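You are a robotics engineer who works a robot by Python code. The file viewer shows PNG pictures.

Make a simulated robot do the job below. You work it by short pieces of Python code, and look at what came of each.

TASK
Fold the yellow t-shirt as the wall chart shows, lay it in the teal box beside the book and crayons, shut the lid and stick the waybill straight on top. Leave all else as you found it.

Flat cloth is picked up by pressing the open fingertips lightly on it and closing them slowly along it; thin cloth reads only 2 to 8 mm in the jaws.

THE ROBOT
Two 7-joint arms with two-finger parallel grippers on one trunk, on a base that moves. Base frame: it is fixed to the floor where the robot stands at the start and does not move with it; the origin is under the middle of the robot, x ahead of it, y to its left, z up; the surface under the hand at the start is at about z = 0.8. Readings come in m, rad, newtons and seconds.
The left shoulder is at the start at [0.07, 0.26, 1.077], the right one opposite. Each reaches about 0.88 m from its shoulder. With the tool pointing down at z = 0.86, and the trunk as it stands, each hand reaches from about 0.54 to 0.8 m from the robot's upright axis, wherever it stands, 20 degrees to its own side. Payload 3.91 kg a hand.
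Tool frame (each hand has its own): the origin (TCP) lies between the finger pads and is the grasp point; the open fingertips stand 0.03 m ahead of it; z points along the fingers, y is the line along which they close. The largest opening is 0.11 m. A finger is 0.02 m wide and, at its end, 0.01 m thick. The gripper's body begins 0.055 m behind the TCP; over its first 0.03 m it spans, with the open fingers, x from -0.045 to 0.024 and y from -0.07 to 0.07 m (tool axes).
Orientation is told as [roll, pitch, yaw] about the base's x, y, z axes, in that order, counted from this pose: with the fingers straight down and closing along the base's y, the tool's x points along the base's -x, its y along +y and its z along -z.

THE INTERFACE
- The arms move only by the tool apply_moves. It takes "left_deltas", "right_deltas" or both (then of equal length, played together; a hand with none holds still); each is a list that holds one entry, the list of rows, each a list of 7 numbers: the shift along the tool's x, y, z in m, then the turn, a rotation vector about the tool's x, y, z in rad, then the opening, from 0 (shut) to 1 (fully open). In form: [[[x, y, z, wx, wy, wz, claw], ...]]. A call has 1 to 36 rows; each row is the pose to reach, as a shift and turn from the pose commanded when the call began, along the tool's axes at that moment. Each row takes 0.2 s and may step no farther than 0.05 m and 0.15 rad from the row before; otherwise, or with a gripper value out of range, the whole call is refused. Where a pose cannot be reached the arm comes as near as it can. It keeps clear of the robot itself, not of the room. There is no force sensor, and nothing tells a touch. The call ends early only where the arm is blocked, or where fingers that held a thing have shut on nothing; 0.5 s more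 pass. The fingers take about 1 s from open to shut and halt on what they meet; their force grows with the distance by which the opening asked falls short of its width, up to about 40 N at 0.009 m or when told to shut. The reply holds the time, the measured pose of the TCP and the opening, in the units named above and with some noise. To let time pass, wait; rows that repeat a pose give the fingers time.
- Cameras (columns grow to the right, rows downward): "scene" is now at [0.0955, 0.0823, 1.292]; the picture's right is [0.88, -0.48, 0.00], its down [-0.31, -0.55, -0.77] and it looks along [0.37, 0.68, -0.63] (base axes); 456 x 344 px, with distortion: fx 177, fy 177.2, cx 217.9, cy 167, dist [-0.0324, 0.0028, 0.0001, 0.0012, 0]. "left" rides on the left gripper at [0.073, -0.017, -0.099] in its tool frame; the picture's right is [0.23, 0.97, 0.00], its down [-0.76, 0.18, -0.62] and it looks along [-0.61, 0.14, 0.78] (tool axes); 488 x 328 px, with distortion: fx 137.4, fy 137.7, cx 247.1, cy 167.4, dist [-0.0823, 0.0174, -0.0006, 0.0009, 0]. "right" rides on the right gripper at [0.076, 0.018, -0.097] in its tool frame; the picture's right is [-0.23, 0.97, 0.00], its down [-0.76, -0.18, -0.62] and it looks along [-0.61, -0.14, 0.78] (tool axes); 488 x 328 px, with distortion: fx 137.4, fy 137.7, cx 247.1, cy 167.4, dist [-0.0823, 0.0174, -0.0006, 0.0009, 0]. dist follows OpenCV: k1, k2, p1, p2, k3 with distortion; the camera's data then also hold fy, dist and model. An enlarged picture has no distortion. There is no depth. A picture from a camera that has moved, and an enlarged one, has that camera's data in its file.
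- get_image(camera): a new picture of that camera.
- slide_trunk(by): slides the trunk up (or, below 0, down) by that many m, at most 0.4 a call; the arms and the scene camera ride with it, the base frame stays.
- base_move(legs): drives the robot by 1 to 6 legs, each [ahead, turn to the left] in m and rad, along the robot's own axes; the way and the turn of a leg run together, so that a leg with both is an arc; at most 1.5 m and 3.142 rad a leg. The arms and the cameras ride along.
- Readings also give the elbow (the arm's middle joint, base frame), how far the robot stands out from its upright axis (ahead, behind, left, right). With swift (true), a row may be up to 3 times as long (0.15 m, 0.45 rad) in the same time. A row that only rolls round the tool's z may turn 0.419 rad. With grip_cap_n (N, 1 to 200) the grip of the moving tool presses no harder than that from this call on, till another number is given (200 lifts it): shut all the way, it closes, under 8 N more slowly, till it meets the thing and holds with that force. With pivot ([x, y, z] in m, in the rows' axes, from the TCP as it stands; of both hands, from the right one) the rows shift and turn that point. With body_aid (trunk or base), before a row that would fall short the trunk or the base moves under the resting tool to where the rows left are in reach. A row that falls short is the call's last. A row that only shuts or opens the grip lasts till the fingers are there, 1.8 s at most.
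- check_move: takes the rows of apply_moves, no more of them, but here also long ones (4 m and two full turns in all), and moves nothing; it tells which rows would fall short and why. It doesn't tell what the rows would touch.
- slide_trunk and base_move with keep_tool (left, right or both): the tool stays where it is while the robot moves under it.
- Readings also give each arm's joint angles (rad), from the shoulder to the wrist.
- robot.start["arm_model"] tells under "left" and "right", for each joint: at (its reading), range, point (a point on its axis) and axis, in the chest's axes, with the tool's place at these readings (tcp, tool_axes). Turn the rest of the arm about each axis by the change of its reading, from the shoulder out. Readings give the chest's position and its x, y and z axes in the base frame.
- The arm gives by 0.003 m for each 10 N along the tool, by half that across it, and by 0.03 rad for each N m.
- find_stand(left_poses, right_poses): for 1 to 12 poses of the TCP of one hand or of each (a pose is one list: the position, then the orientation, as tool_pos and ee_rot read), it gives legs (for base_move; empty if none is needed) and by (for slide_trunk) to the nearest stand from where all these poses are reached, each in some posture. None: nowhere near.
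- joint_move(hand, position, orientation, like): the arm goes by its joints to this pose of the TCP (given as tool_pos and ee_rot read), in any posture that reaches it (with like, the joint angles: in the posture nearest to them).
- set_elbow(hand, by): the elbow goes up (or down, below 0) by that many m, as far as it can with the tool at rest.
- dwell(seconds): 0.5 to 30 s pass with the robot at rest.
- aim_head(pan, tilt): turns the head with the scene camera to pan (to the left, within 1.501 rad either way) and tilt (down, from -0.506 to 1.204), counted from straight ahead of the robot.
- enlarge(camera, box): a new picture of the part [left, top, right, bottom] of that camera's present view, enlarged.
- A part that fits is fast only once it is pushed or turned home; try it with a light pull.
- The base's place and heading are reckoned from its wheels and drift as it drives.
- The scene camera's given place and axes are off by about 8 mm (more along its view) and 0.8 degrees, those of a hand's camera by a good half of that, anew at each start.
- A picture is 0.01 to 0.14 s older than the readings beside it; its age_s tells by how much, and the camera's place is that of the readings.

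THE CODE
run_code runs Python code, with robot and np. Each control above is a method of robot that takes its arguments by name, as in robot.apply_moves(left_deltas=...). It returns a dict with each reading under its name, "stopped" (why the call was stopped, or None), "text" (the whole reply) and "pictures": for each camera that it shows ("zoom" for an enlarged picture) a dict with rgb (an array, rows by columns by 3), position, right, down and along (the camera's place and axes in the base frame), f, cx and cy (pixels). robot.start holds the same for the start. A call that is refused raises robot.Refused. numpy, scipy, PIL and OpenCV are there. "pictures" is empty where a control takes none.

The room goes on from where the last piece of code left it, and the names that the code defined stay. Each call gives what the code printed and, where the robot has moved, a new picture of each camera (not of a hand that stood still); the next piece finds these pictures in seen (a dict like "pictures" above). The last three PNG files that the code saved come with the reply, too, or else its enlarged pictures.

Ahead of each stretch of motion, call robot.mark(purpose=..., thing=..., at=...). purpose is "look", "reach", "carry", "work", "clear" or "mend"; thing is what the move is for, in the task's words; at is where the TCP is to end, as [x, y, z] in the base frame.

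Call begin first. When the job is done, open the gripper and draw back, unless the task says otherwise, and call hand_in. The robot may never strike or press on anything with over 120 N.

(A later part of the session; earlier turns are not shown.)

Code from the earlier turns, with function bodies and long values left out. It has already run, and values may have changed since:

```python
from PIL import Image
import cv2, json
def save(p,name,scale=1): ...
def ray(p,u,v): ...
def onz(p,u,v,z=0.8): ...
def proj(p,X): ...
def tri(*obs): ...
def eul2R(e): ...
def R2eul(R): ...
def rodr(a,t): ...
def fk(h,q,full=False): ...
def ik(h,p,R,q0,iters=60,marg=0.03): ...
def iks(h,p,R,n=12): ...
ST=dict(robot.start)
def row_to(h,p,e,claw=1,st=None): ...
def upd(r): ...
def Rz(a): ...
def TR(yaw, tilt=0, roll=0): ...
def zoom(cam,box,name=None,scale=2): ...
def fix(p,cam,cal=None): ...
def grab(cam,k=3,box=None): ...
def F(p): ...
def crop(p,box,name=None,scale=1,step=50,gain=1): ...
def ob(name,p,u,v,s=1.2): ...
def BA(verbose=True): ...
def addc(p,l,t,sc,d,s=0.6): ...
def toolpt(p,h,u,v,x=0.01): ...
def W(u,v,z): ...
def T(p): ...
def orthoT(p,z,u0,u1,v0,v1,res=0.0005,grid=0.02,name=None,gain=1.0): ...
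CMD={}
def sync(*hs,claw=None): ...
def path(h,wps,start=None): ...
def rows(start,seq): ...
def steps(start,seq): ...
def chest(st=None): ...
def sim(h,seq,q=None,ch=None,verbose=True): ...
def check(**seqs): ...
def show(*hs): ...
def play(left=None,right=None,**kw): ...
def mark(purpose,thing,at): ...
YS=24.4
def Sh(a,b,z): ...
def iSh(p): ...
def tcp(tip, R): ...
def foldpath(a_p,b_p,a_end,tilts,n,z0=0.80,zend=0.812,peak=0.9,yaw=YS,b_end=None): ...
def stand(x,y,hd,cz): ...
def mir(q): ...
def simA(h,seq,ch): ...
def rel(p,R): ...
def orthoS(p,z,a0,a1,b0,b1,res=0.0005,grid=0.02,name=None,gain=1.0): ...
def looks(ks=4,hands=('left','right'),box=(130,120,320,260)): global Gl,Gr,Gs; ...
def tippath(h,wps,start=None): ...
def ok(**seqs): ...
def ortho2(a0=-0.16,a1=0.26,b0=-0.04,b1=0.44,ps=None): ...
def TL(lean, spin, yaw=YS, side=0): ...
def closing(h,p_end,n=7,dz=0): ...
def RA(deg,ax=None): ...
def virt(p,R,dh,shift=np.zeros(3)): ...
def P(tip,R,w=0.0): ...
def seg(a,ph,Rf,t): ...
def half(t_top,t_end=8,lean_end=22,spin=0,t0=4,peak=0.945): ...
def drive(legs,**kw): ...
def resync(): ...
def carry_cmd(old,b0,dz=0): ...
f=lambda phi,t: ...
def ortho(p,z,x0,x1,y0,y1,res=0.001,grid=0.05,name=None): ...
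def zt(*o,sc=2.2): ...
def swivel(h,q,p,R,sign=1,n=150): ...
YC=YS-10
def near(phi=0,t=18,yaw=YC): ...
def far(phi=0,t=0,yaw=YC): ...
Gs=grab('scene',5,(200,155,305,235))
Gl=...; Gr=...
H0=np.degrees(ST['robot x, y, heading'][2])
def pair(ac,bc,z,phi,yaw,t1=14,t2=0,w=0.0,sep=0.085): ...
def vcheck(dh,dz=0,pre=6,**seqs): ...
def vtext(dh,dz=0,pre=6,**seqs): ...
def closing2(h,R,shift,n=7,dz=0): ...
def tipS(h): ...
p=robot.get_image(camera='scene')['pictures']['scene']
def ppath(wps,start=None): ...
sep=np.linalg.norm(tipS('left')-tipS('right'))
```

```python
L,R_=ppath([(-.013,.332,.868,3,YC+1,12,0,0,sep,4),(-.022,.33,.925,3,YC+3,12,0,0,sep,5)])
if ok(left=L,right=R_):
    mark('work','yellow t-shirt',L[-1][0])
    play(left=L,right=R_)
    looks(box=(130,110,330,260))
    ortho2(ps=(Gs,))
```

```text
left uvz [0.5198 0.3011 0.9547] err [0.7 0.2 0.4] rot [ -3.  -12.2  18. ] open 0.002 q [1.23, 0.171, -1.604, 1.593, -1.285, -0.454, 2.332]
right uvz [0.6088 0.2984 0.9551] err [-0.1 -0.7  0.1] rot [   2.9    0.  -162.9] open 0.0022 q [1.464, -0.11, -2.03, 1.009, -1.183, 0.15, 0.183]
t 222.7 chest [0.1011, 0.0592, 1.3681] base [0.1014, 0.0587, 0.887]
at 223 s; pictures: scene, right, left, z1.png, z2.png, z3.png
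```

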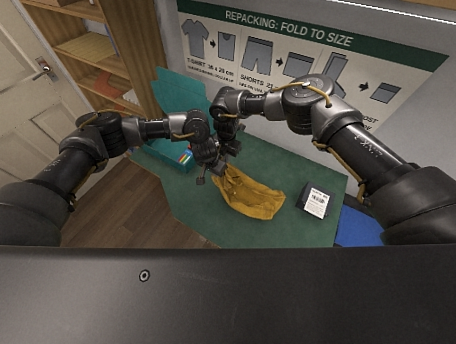

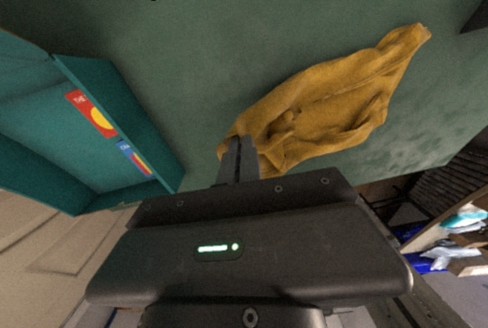

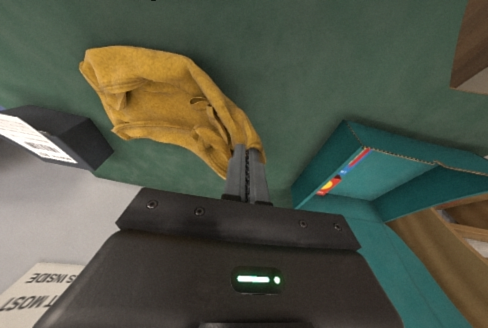

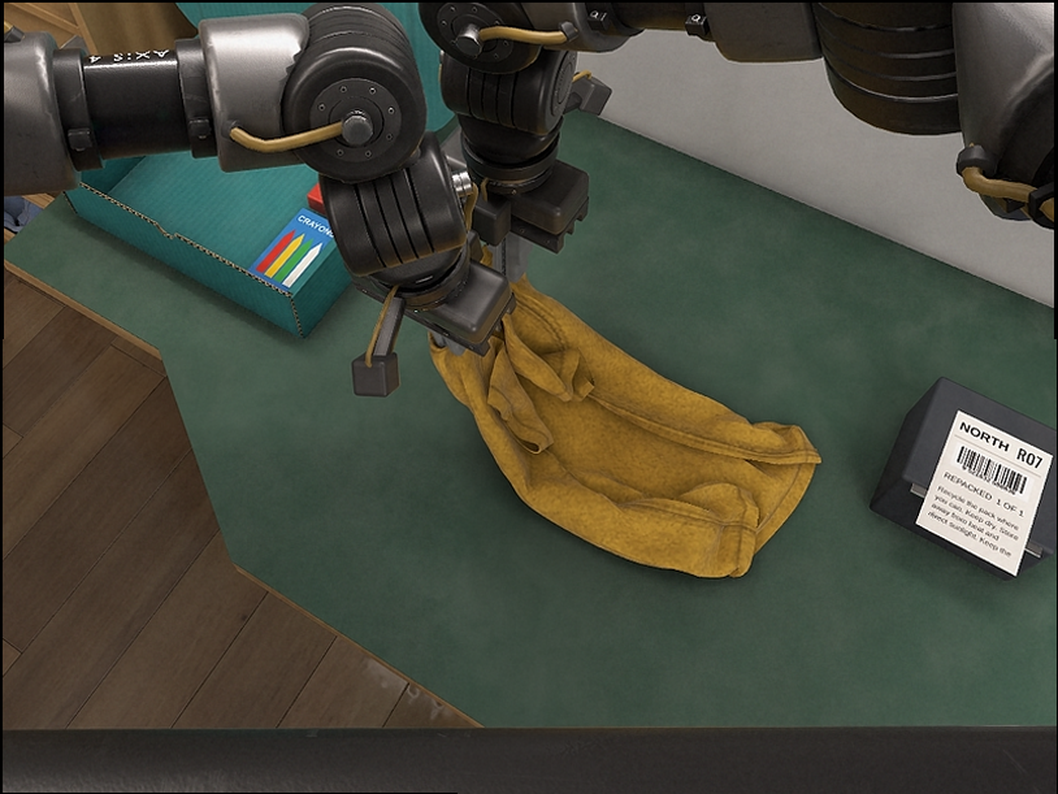

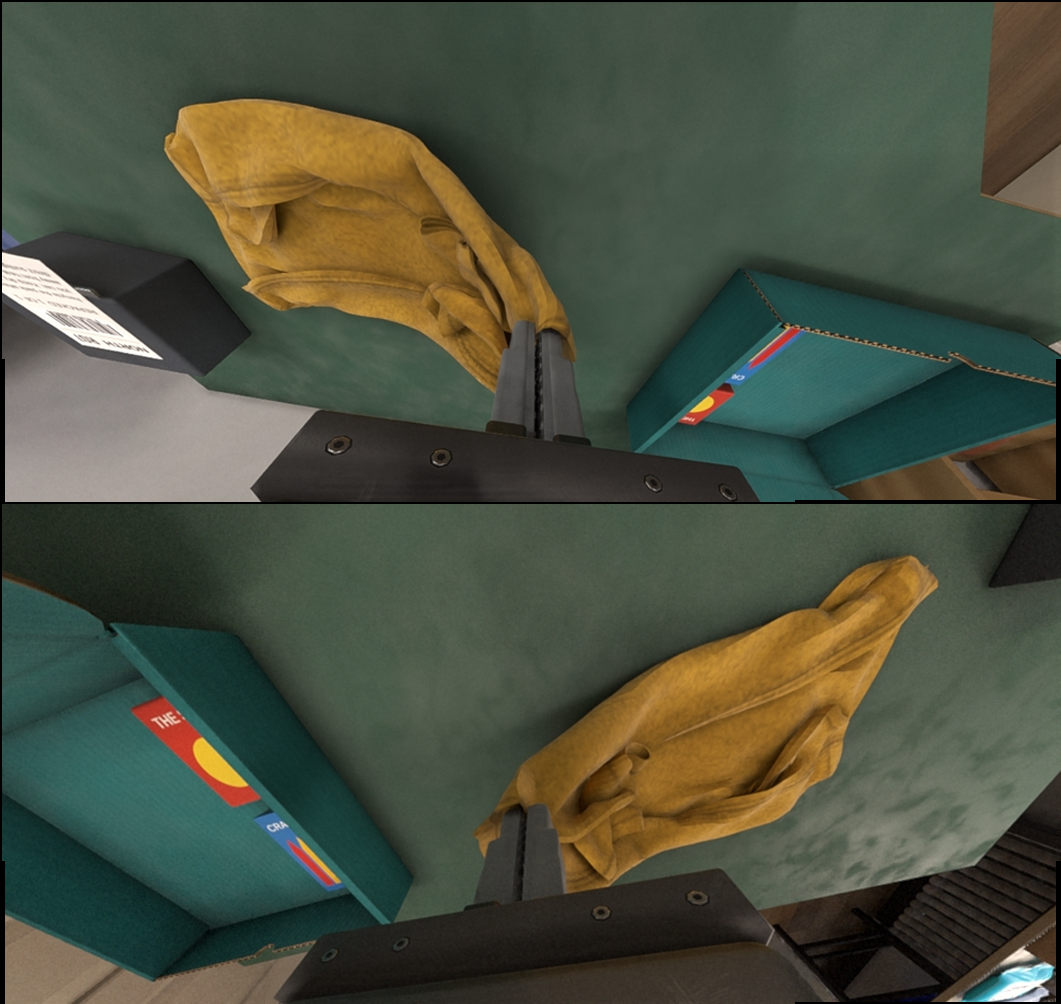

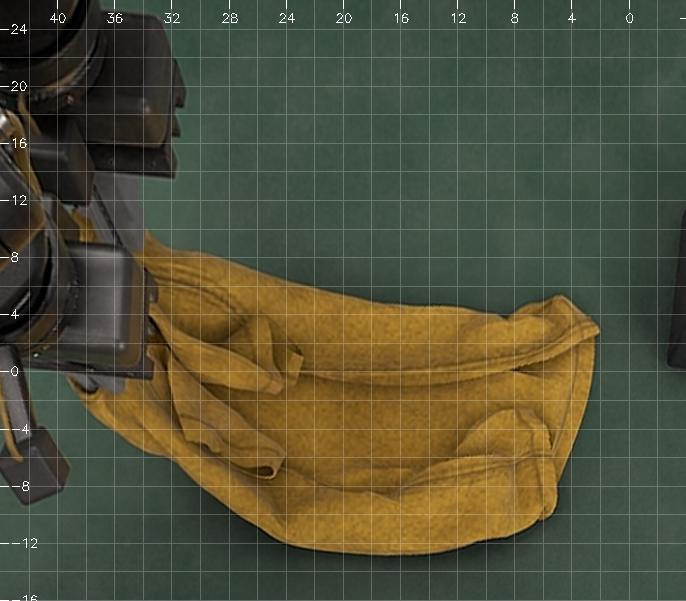

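```python
wp=[(-.029,.275,.945,0,YS-5,12,0,0,sep,3),(-.034,.215,.95,-2,YS-5,10,2,0,sep,3),(-.036,.155,.927,-5,YS-5,8,5,0,sep,3),(-.037,.10,.885,-8,YS-4,7,7,0,sep,4),(-.037,.05,.842,-8,YS-4,6,8,0,sep,5)]
L,R_=ppath(wp)
for dh in (0,-4,-8,-12,-16,-20):
    row=[]
    for i in range(0,len(L),2):
        row.append(vcheck(dh,0,pre=6,left=L[i:i+1],right=R_[i:i+1]))
    row.append(vcheck(dh,0,pre=6,left=L[-1:],right=R_[-1:]))
    print(dh,row)
print([round(iSh(l[0]+0.03*l[1][:,2])[1],3) for l in L[::2]])
```

```text
0 ['ok', 'ok', 'ok', 'ok', 'ok', 'L', 'L', 'L', 'L', 'L']
-4 ['ok', 'ok', 'ok', 'ok', 'ok', 'L', 'L', 'L', 'L', 'L']
-8 ['ok', 'ok', 'ok', 'ok', 'ok', 'ok', 'L', 'L', 'L', 'L']
-12 ['ok', 'ok', 'ok', 'ok', 'ok', 'ok', 'ok', 'L', 'L', 'L']
-16 ['R', 'ok', 'ok', 'L', 'L', 'ok', 'ok', 'ok', 'L', 'L']
-20 ['Rx', 'R', 'L', 'L', 'L', 'L', 'L', 'ok', 'ok', 'ok']
[np.float64(0.317), np.float64(0.279), np.float64(0.239), np.float64(0.198), np.float64(0.159), np.float64(0.128), np.float64(0.103), np.float64(0.081), np.float64(0.061)]
at 223 s; pictures: scene
```

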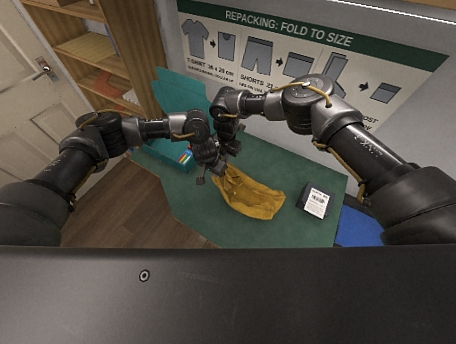

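```python
def ppath2(wps,start=None):
    "wps: (a,b,z,phiL,phiR,yaw,t1,t2,spinL,spinR,w,sep,rows)"
    L=[];R_=[]
    for a,b,z,pl,pr,yaw,t1,t2,sl,sr,w,sp,n in wps:
        d=Rz(np.radians(yaw))[:,0]*sp/2;c=Sh(a,b,z)
        Rn=near(pl,t1,yaw)@Rz(-np.radians(sl));Rf=far(pr,t2,yaw)@Rz(-np.radians(sr))
        L.append((c-d,Rn,w,n));R_.append((c+d,Rf,w,n))
    return tippath('left',L,start=start and start[0]),tippath('right',R_,start=start and start[1])
def cur(h): return [CMD[h]]
for dh in (-10,-12,-14,-16):
    print(dh,'start',vcheck(dh,0,pre=6,left=cur('left'),right=cur('right')))
    for ph in (-15,-8,0,8):
        out=[]
        for t1 in (0,6,14):
            for sl in (0,-15):
                L,R_=ppath2([(-.037,.05,.842,ph,ph,YS-4,t1,max(0,14-t1),sl,0,0,sep,1)])
                out.append(vcheck(dh,0,pre=10,left=L,right=R_))
        print('  ',ph,out)
print(vtext(-12,0,pre=10,left=L,right=R_))
```

```text
-10 start Rx
   -15 ['L', 'L', 'L', 'L', 'L', 'L']
   -8 ['L', 'L', 'L', 'L', 'L', 'L']
   0 ['L', 'L', 'L', 'L', 'L', 'L']
   8 ['ok', 'ok', 'ok', 'ok', 'ok', 'ok']
-12 start Rx
   -15 ['L', 'L', 'L', 'L', 'L', 'L']
   -8 ['L', 'L', 'L', 'L', 'L', 'L']
   0 ['L', 'L', 'L', 'L', 'ok', 'ok']
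   8 ['ok', 'ok', 'ok', 'ok', 'ok', 'ok']
-14 start R
   -15 ['L', 'L', 'L', 'L', 'L', 'L']
   -8 ['L', 'L', 'L', 'L', 'L', 'L']
   0 ['L', 'L', 'ok', 'ok', 'ok', 'ok']
   8 ['ok', 'ok', 'ok', 'ok', 'ok', 'ok']
-16 start Rx
   -15 ['L', 'L', 'L', 'L', 'L', 'L']
   -8 ['L', 'L', 'L', 'L', 'L', 'L']
   0 ['ok', 'ok', 'ok', 'ok', 'ok', 'ok']
   8 ['ok', 'ok', 'ok', 'ok', 'ok', 'ok']
every row is in reach
at 223 s; pictures: scene
```

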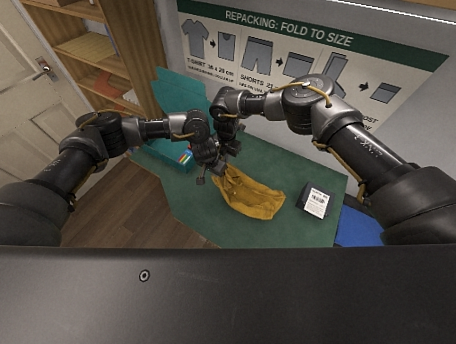

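```python
w1=[(-.029,.275,.943,1,1,YS-5,11,1,-7,0,0,sep,3),(-.034,.21,.948,0,0,YS-5,9,4,-15,0,0,sep,4)]
L1,R1=ppath2(w1)
print(ok(left=L1,right=R1))
for dh in (-10,-14,-16,-18,-20):
    print(dh,vcheck(dh,0,pre=8,left=L1[-1:],right=R1[-1:]),end=' ')
    for ph in (-8,-4,0):
        w2=[(-.036,.155,.927,ph/2,ph/2,YS-5,8,5,-15,0,0,sep,3),(-.037,.10,.885,ph,ph,YS-4,7,7,-10,0,0,sep,4),(-.037,.05,.842,ph,ph,YS-4,6,8,-5,0,0,sep,5)]
        L2,R2=ppath2(w2,start=(L1[-1],R1[-1]))
        print(ph,vcheck(dh,0,pre=8,left=L1[-1:]+L2,right=R1[-1:]+R2),end=' ')
    print()
```

```text
True
-10 ok -8 L -4 L 0 L 
-14 ok -8 L -4 L 0 ok 
-16 ok -8 L -4 L 0 ok 
-18 ok -8 L -4 ok 0 ok 
-20 ok -8 ok -4 ok 0 ok
at 223 s; pictures: scene
```

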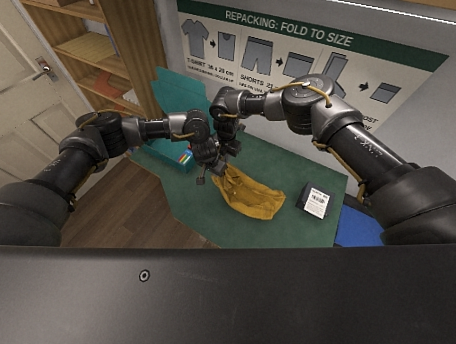

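```python
mark('work','yellow t-shirt',L1[-1][0])
if play(left=L1,right=R1):
    old={h:CMD[h] for h in CMD}
    r=drive([(0,-20)],keep_tool='both');print(r['stopped'],r['text'][:200])
    sync();H0=np.degrees(ST['robot x, y, heading'][2]);show()
    print(tipS('left'),tipS('right'),H0)
    looks(box=(90,110,300,260))
    ortho2(ps=(Gs,))
```

```text
left uvz [0.5217 0.1776 0.9785] err [0.9 0.4 0.9] rot [ 2.2 -8.5  4.6] open 0.002 q [1.435, -0.201, -1.871, 1.552, -1.239, -0.271, 2.512]
right uvz [0.6115 0.1785 0.978 ] err [0.4 0.1 0.1] rot [   0.    -3.8 -160.7] open 0.0022 q [1.515, 0.297, -1.948, 1.609, -1.161, -0.003, 0.286]
t 225.3 chest [0.1011, 0.0596, 1.3678] base [0.1014, 0.0587, 0.887]
None time_s: 229.5
left_tool_pos: [0.4387, 0.3335, 0.9783]
left_ee_rot: [0.045, -0.148, 0.071]
left_opening: 0.002
left_joint angles: [1.435, 0.155, -1.874, 1.92, -1.312, -0.393, 2.868]
left_elbow: [0.336,
left uvz [0.5222 0.1762 0.9783] err [0. 0. 0.] rot [ 2.6 -8.5  4.1] open 0.002 q [1.435, 0.155, -1.874, 1.92, -1.312, -0.393, 2.868]
right uvz [0.6115 0.1772 0.9779] err [0. 0. 0.] rot [   0.1   -3.9 -160.9] open 0.0022 q [1.499, -0.215, -1.991, 1.087, -1.182, 0.19, -0.031]
t 229.5 chest [0.1013, 0.0594, 1.3674] base [0.1019, 0.0589, 0.535]
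[-0.0744  0.2127  0.9487] [0.0079 0.2051 0.948 ] 30.653242039499045
at 230 s; pictures: scene, right, left, z1.png, z2.png, z3.png
```

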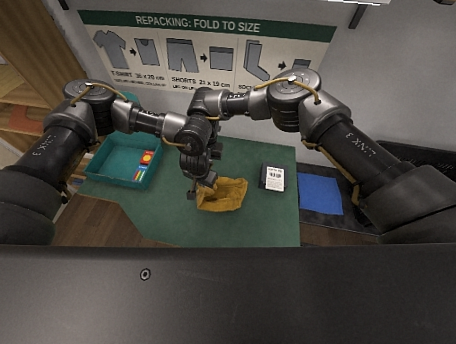

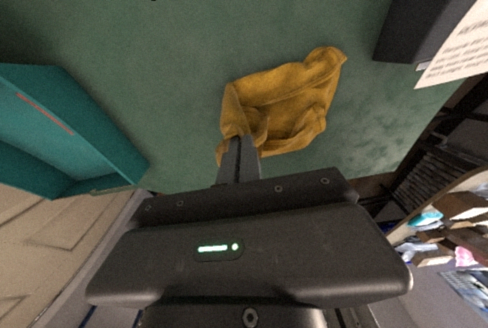

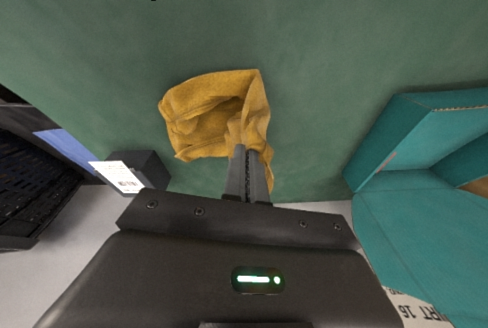

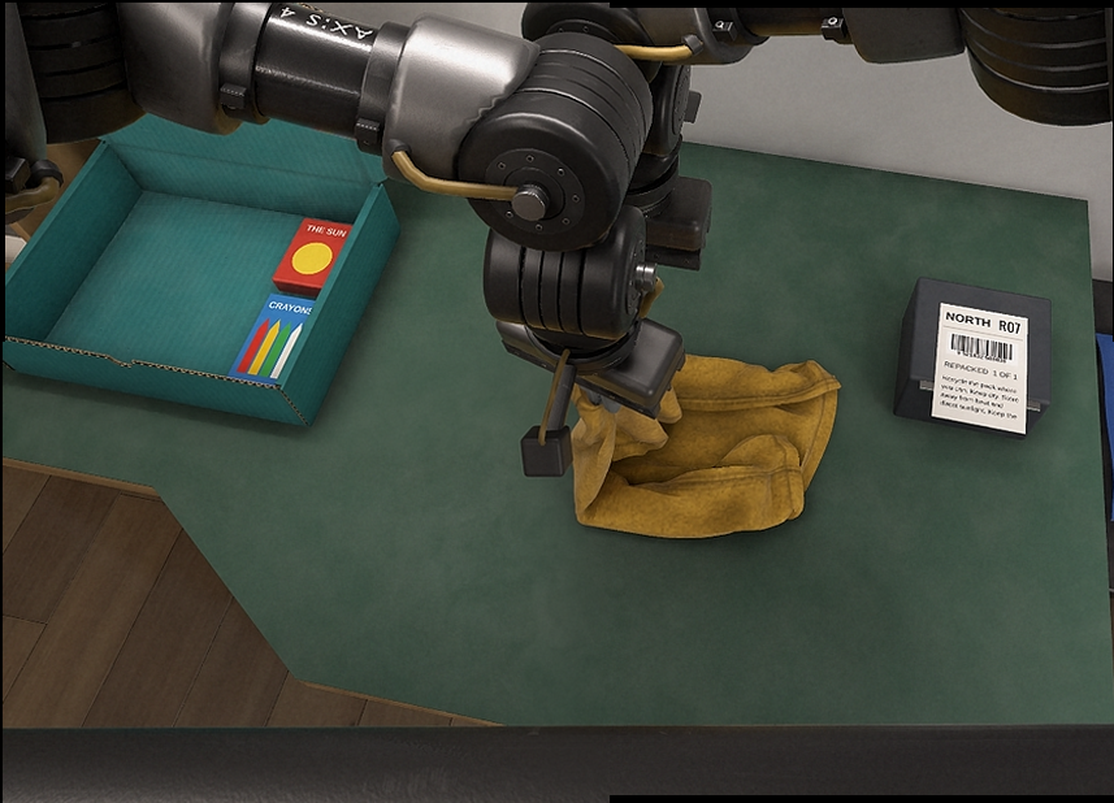

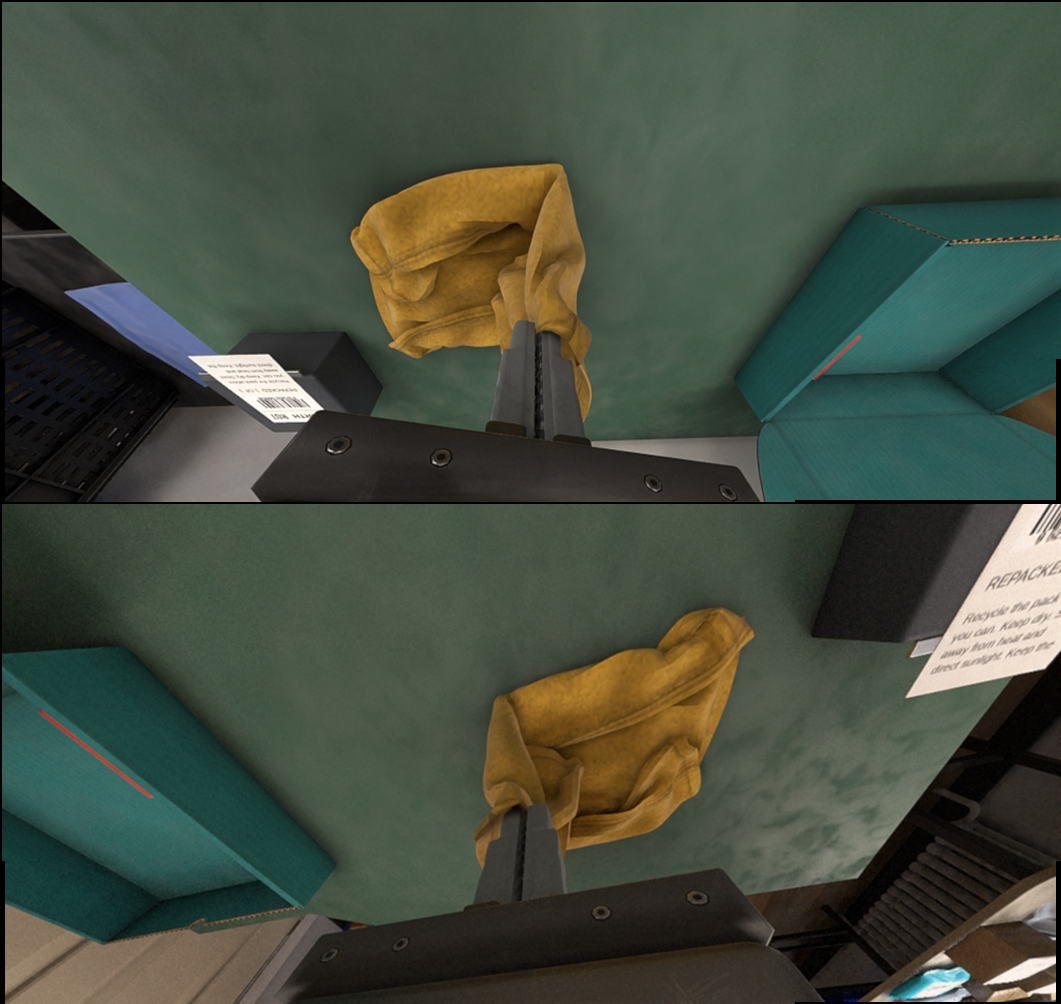

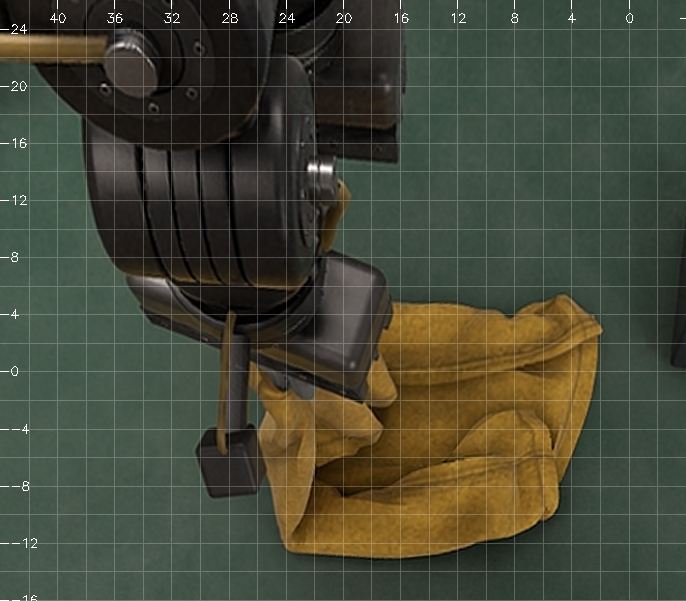

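```python
Image.fromarray(np.hstack([orthoS(p,0.806,-.16,.12,-.02,.30,res=0.0005) for p in(Gl,Gr)])).save('z3.png')
zl=zoom('left',(190,90,310,200),'z1.png',2);zr=zoom('right',(185,60,305,180),'z2.png',2)
```

```text
at 230 s; pictures: z3.png, z1.png, z2.png
```

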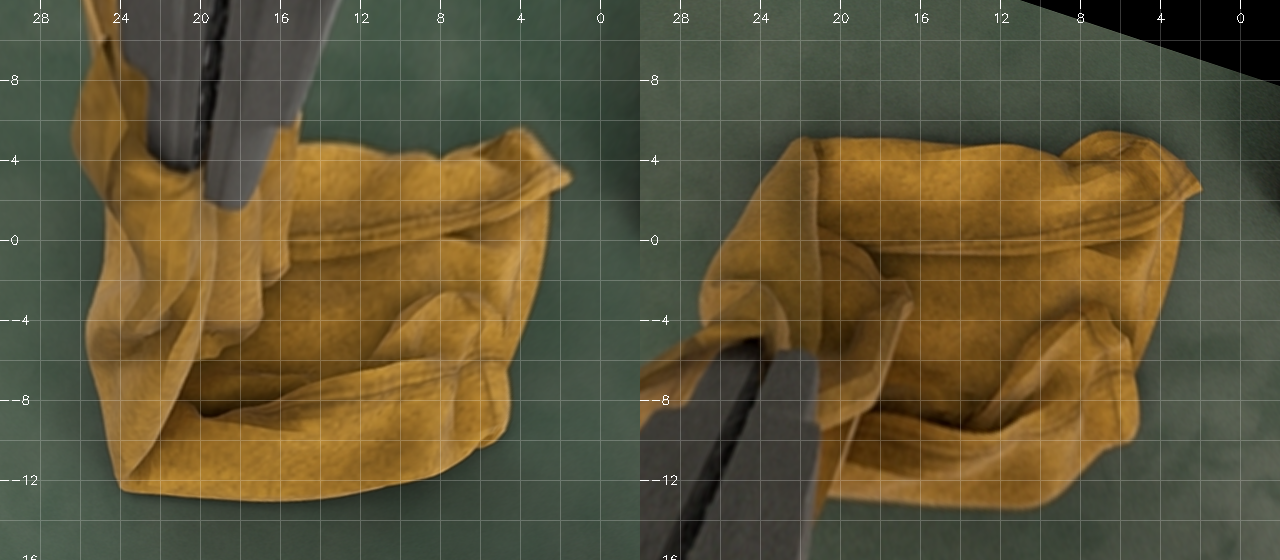

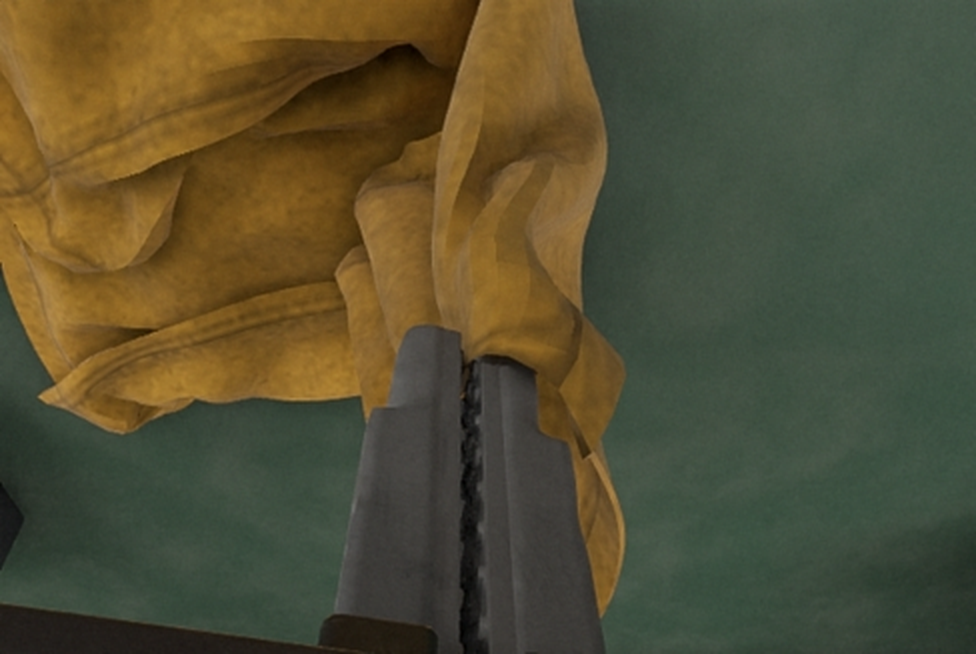

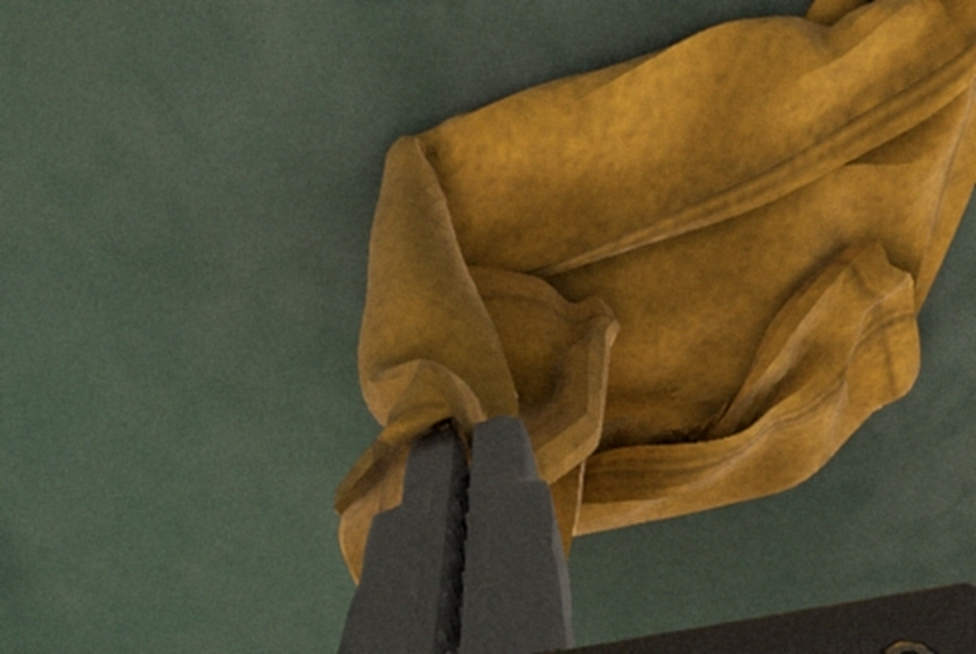

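```python
ph=-8
w2=[(-.035,.15,.933,ph/2,ph/2,YS-5,8,5,-15,0,0,sep,3),(-.037,.097,.893,ph,ph,YS-5,7,7,-10,0,0,sep,4),(-.038,.06,.842,ph,ph,YS-6,6,8,-5,0,0,sep,5)]
L2,R2=ppath2(w2)
if ok(left=L2,right=R2):
    mark('work','yellow t-shirt',L2[-1][0])
    play(left=L2,right=R2)
    looks(box=(150,130,300,250))
    zl=zoom('left',(190,90,330,210));zr=zoom('right',(150,80,290,200))
    Image.fromarray(np.hstack([cv2.resize(z['rgb'],None,fx=1.5,fy=1.5) for z in(zl,zr)])).save('z3.png')
```

```text
left uvz [0.5335 0.024  0.872 ] err [-0.  -0.2  0.5] rot [ 8.5 -5.2 12.5] open 0.002 q [1.216, -0.38, -2.039, 1.155, -1.26, -0.302, 2.868]
right uvz [0.6236 0.0233 0.8709] err [-0.7 -0.5 -0.5] rot [  -7.9   -7.9 -160.3] open 0.0022 q [1.312, 0.234, -2.023, 1.349, -0.918, 0.03, -0.243]
t 232.7 chest [0.1013, 0.0592, 1.3674] base [0.1019, 0.0589, 0.535]
at 234 s; pictures: scene, right, left, z1.png, z2.png, z3.png
```

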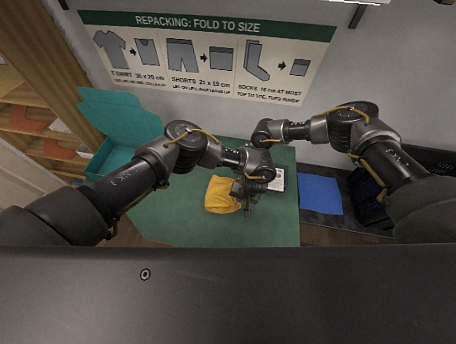

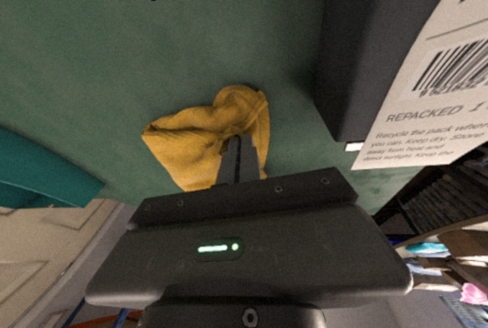

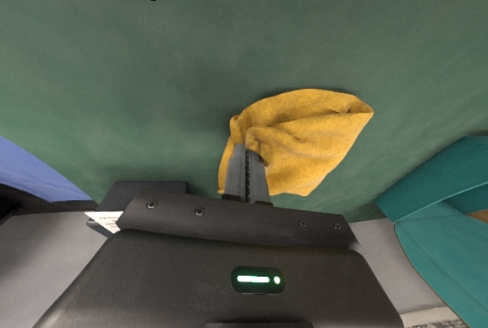

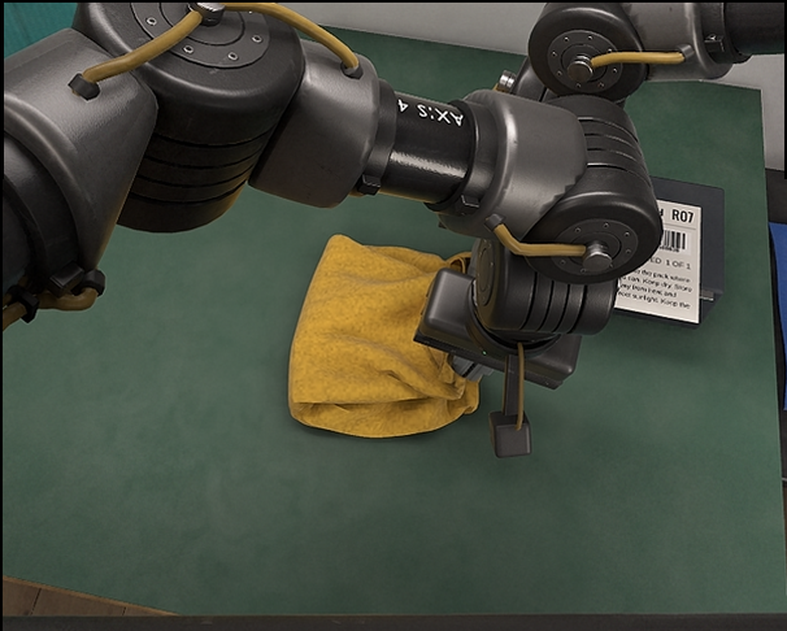

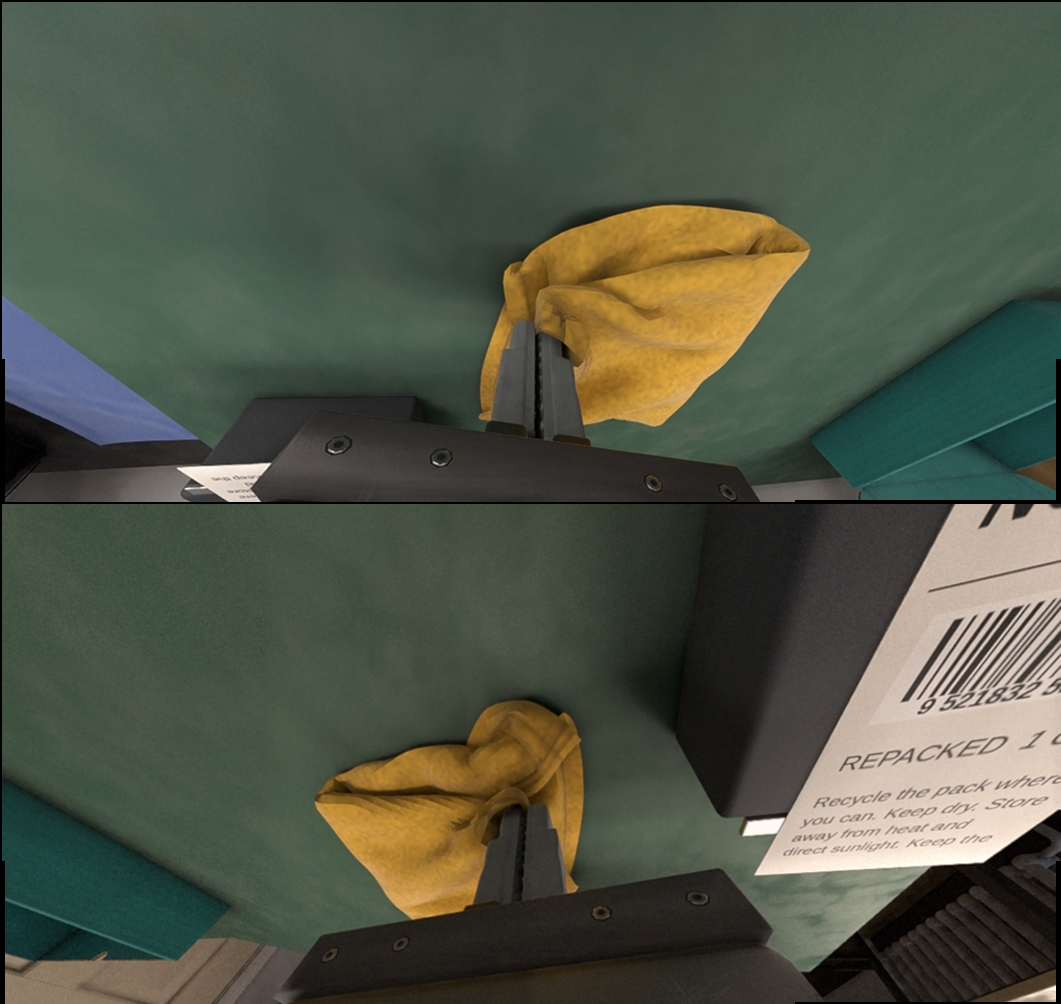

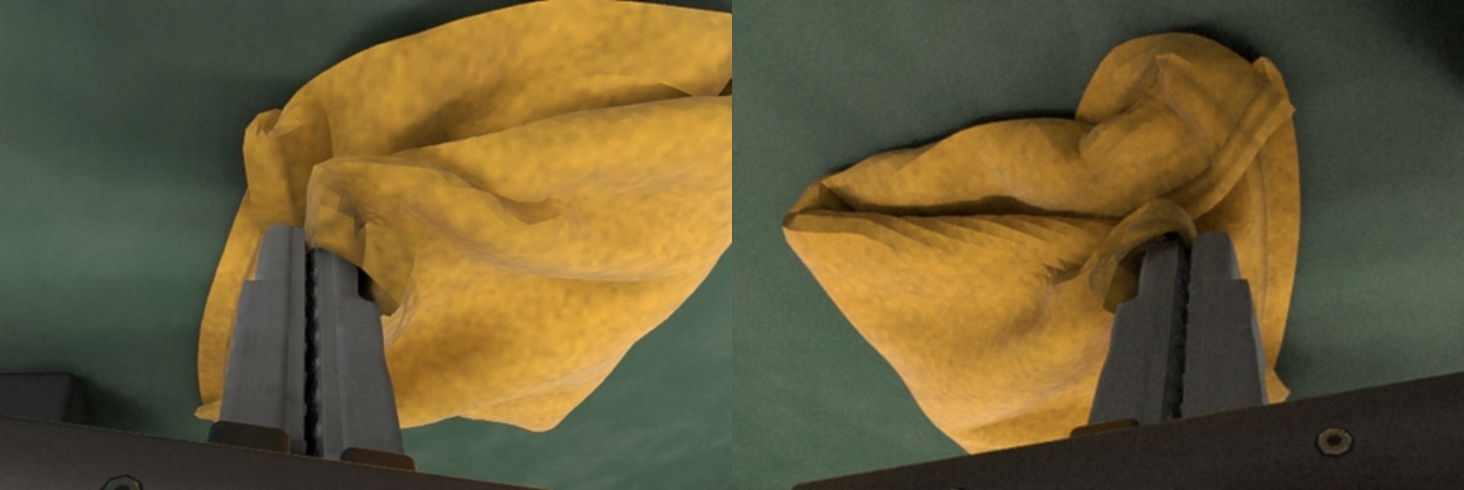

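```python
Image.fromarray(np.hstack([orthoS(p,0.812,-.16,.10,-.02,.28,res=0.0006) for p in(Gs,Gl,Gr)])).save('z3.png')
```

```text
at 234 s; pictures: z3.png
```

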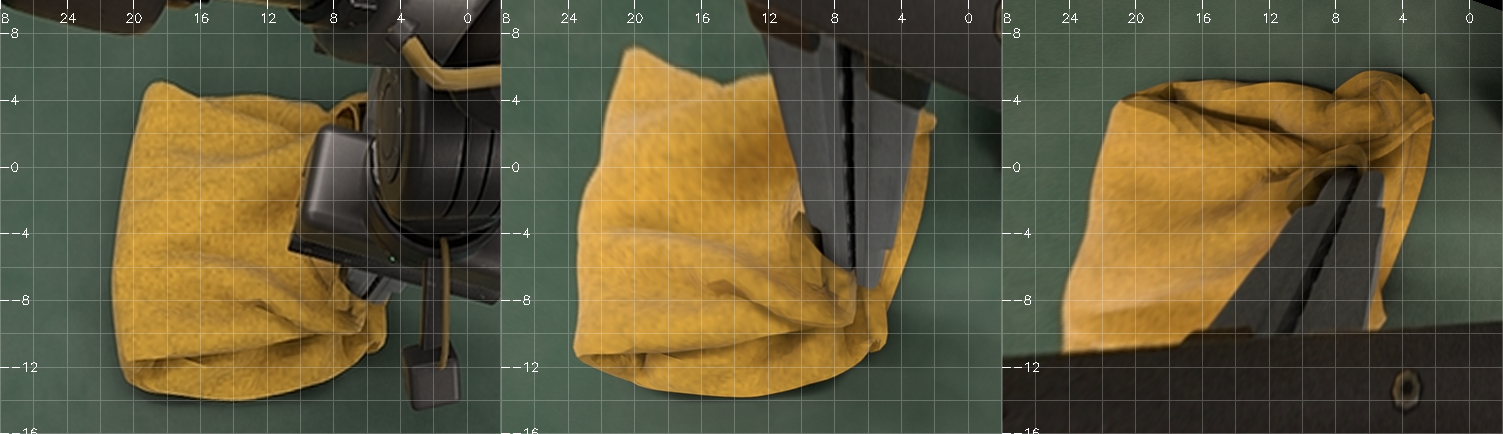

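```python
for ph in (-4,0,4,8):
    w3=[(-.040,.028,.846,ph,ph,YS-5,7,7,-5,0,0,sep,4),(-.040,.025,.848,ph,ph,YS-5,7,7,-5,0,0.014,sep,2),(-.040,.020,.858,ph+2,ph+2,YS-5,7,7,-5,0,0.022,sep,3),(-.040,.03,.905,ph+4,ph+4,YS-5,8,6,-8,0,0.03,sep+.005,4)]
    L3,R3=ppath2(w3)
    print(ph,vcheck(0,0,pre=1,left=L3,right=R3))
```

```text
-4 ok
0 ok
4 ok
8 ok
at 234 s; pictures: scene
```

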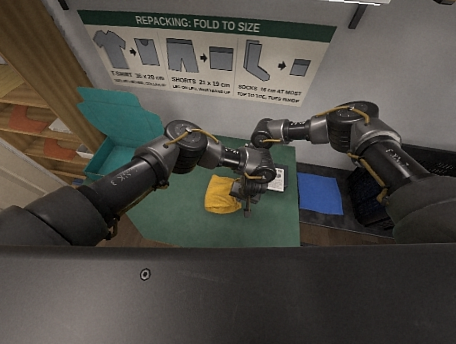

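```python
ph=-4
w3=[(-.040,.028,.846,ph,ph,YS-5,7,7,-5,0,0,sep,4),(-.040,.024,.848,ph,ph,YS-5,7,7,-5,0,0.014,sep,2),(-.040,.020,.866,ph+2,ph+2,YS-5,7,7,-5,0,0.024,sep,4)]
L3,R3=ppath2(w3)
mark('work','yellow t-shirt',L3[-1][0])
play(left=L3,right=R3)
looks(box=(150,130,300,250))
zl=zoom('left',(190,90,330,210));zr=zoom('right',(150,80,290,200))
Image.fromarray(np.hstack([cv2.resize(z['rgb'],None,fx=1.5,fy=1.5) for z in(zl,zr)])).save('z3.png')
```

```text
left uvz [ 0.5354 -0.0141  0.896 ] err [ 0.3 -0.6  0.2] rot [ 2.5 -6.7 13.9] open 0.0246 q [1.204, -0.372, -1.901, 1.18, -1.272, -0.368, 2.857]
right uvz [ 0.6257 -0.0121  0.896 ] err [-0.2  0.1  0.2] rot [  -1.9   -7.3 -160.6] open 0.0246 q [1.379, 0.271, -2.037, 1.443, -1.026, 0.009, -0.19]
t 236.8 chest [0.1016, 0.0592, 1.3674] base [0.1019, 0.0589, 0.535]
at 237 s; pictures: scene, right, left, z1.png, z2.png, z3.png
```

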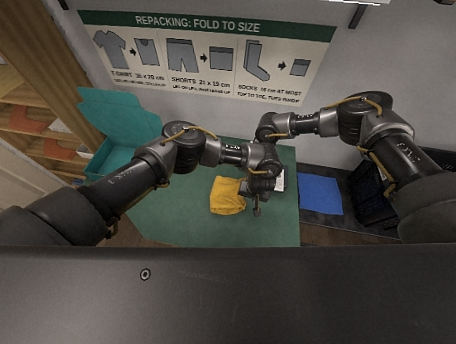

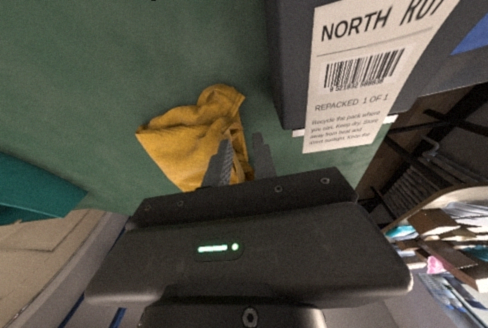

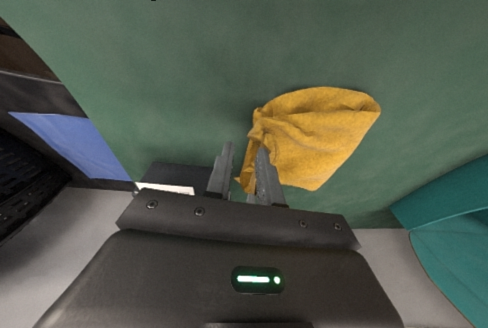

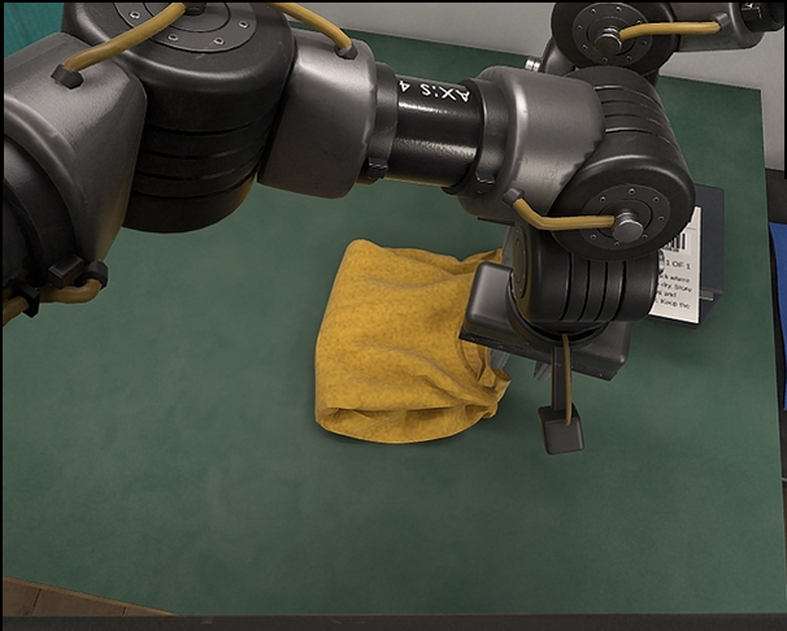

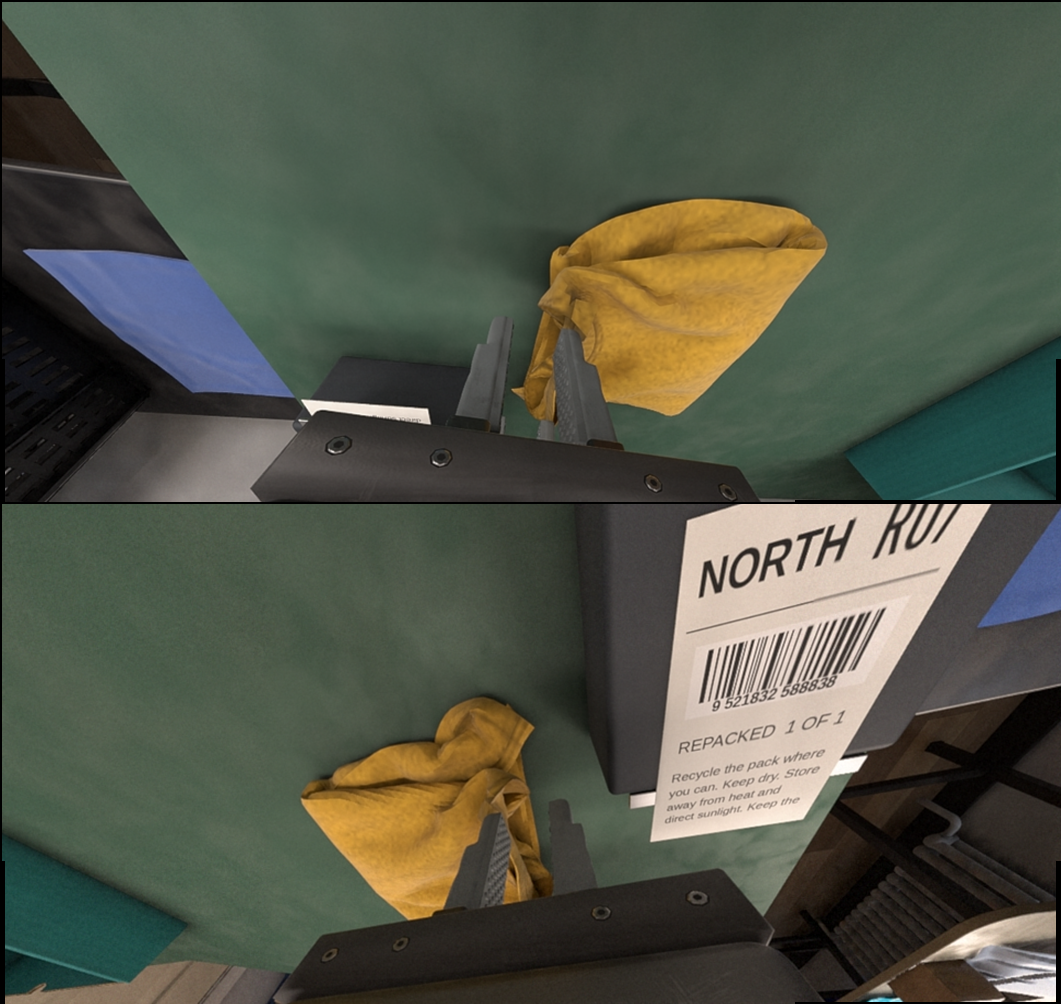

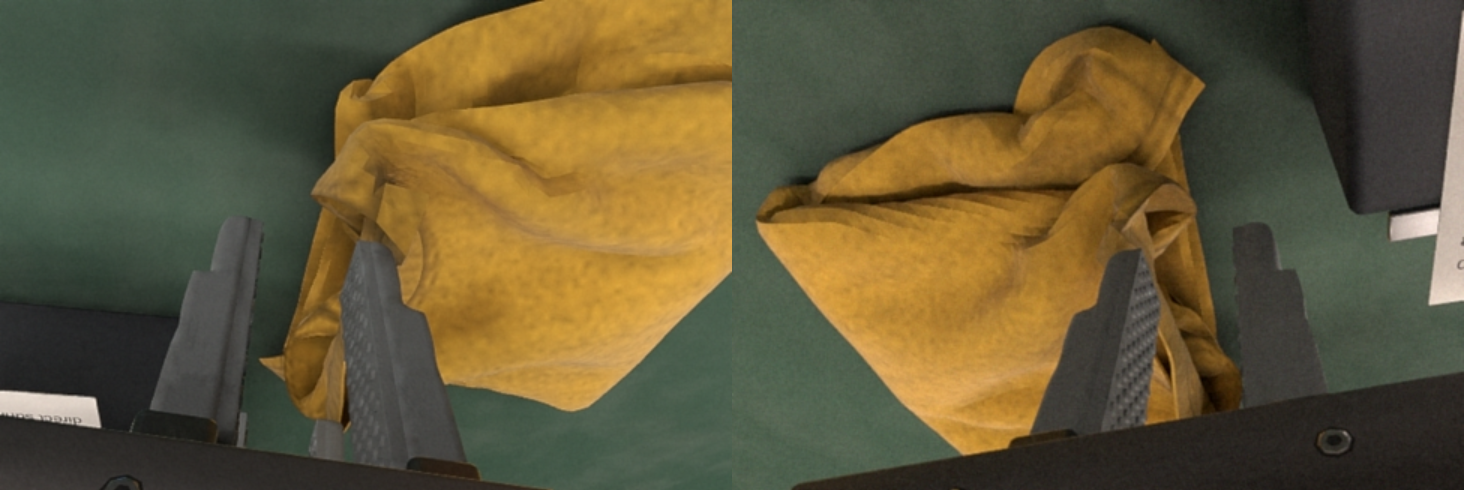

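```python
zl=zoom('left',(225,110,305,200),'z1.png',2.2);zr=zoom('right',(200,105,280,195),'z2.png',2.2)
zs=zoom('scene',(225,170,275,215),'z3.png',2.2)
for z,c in((zl,'left'),(zr,'right'),(zs,'scene')): z['cam']=c;z['st']=dict(ST)
print(tipS('left'),tipS('right'))
```

```text
[-0.0816  0.0236  0.866 ] [0.0016 0.0164 0.866 ]
at 237 s; pictures: z1.png, z2.png, z3.png
```

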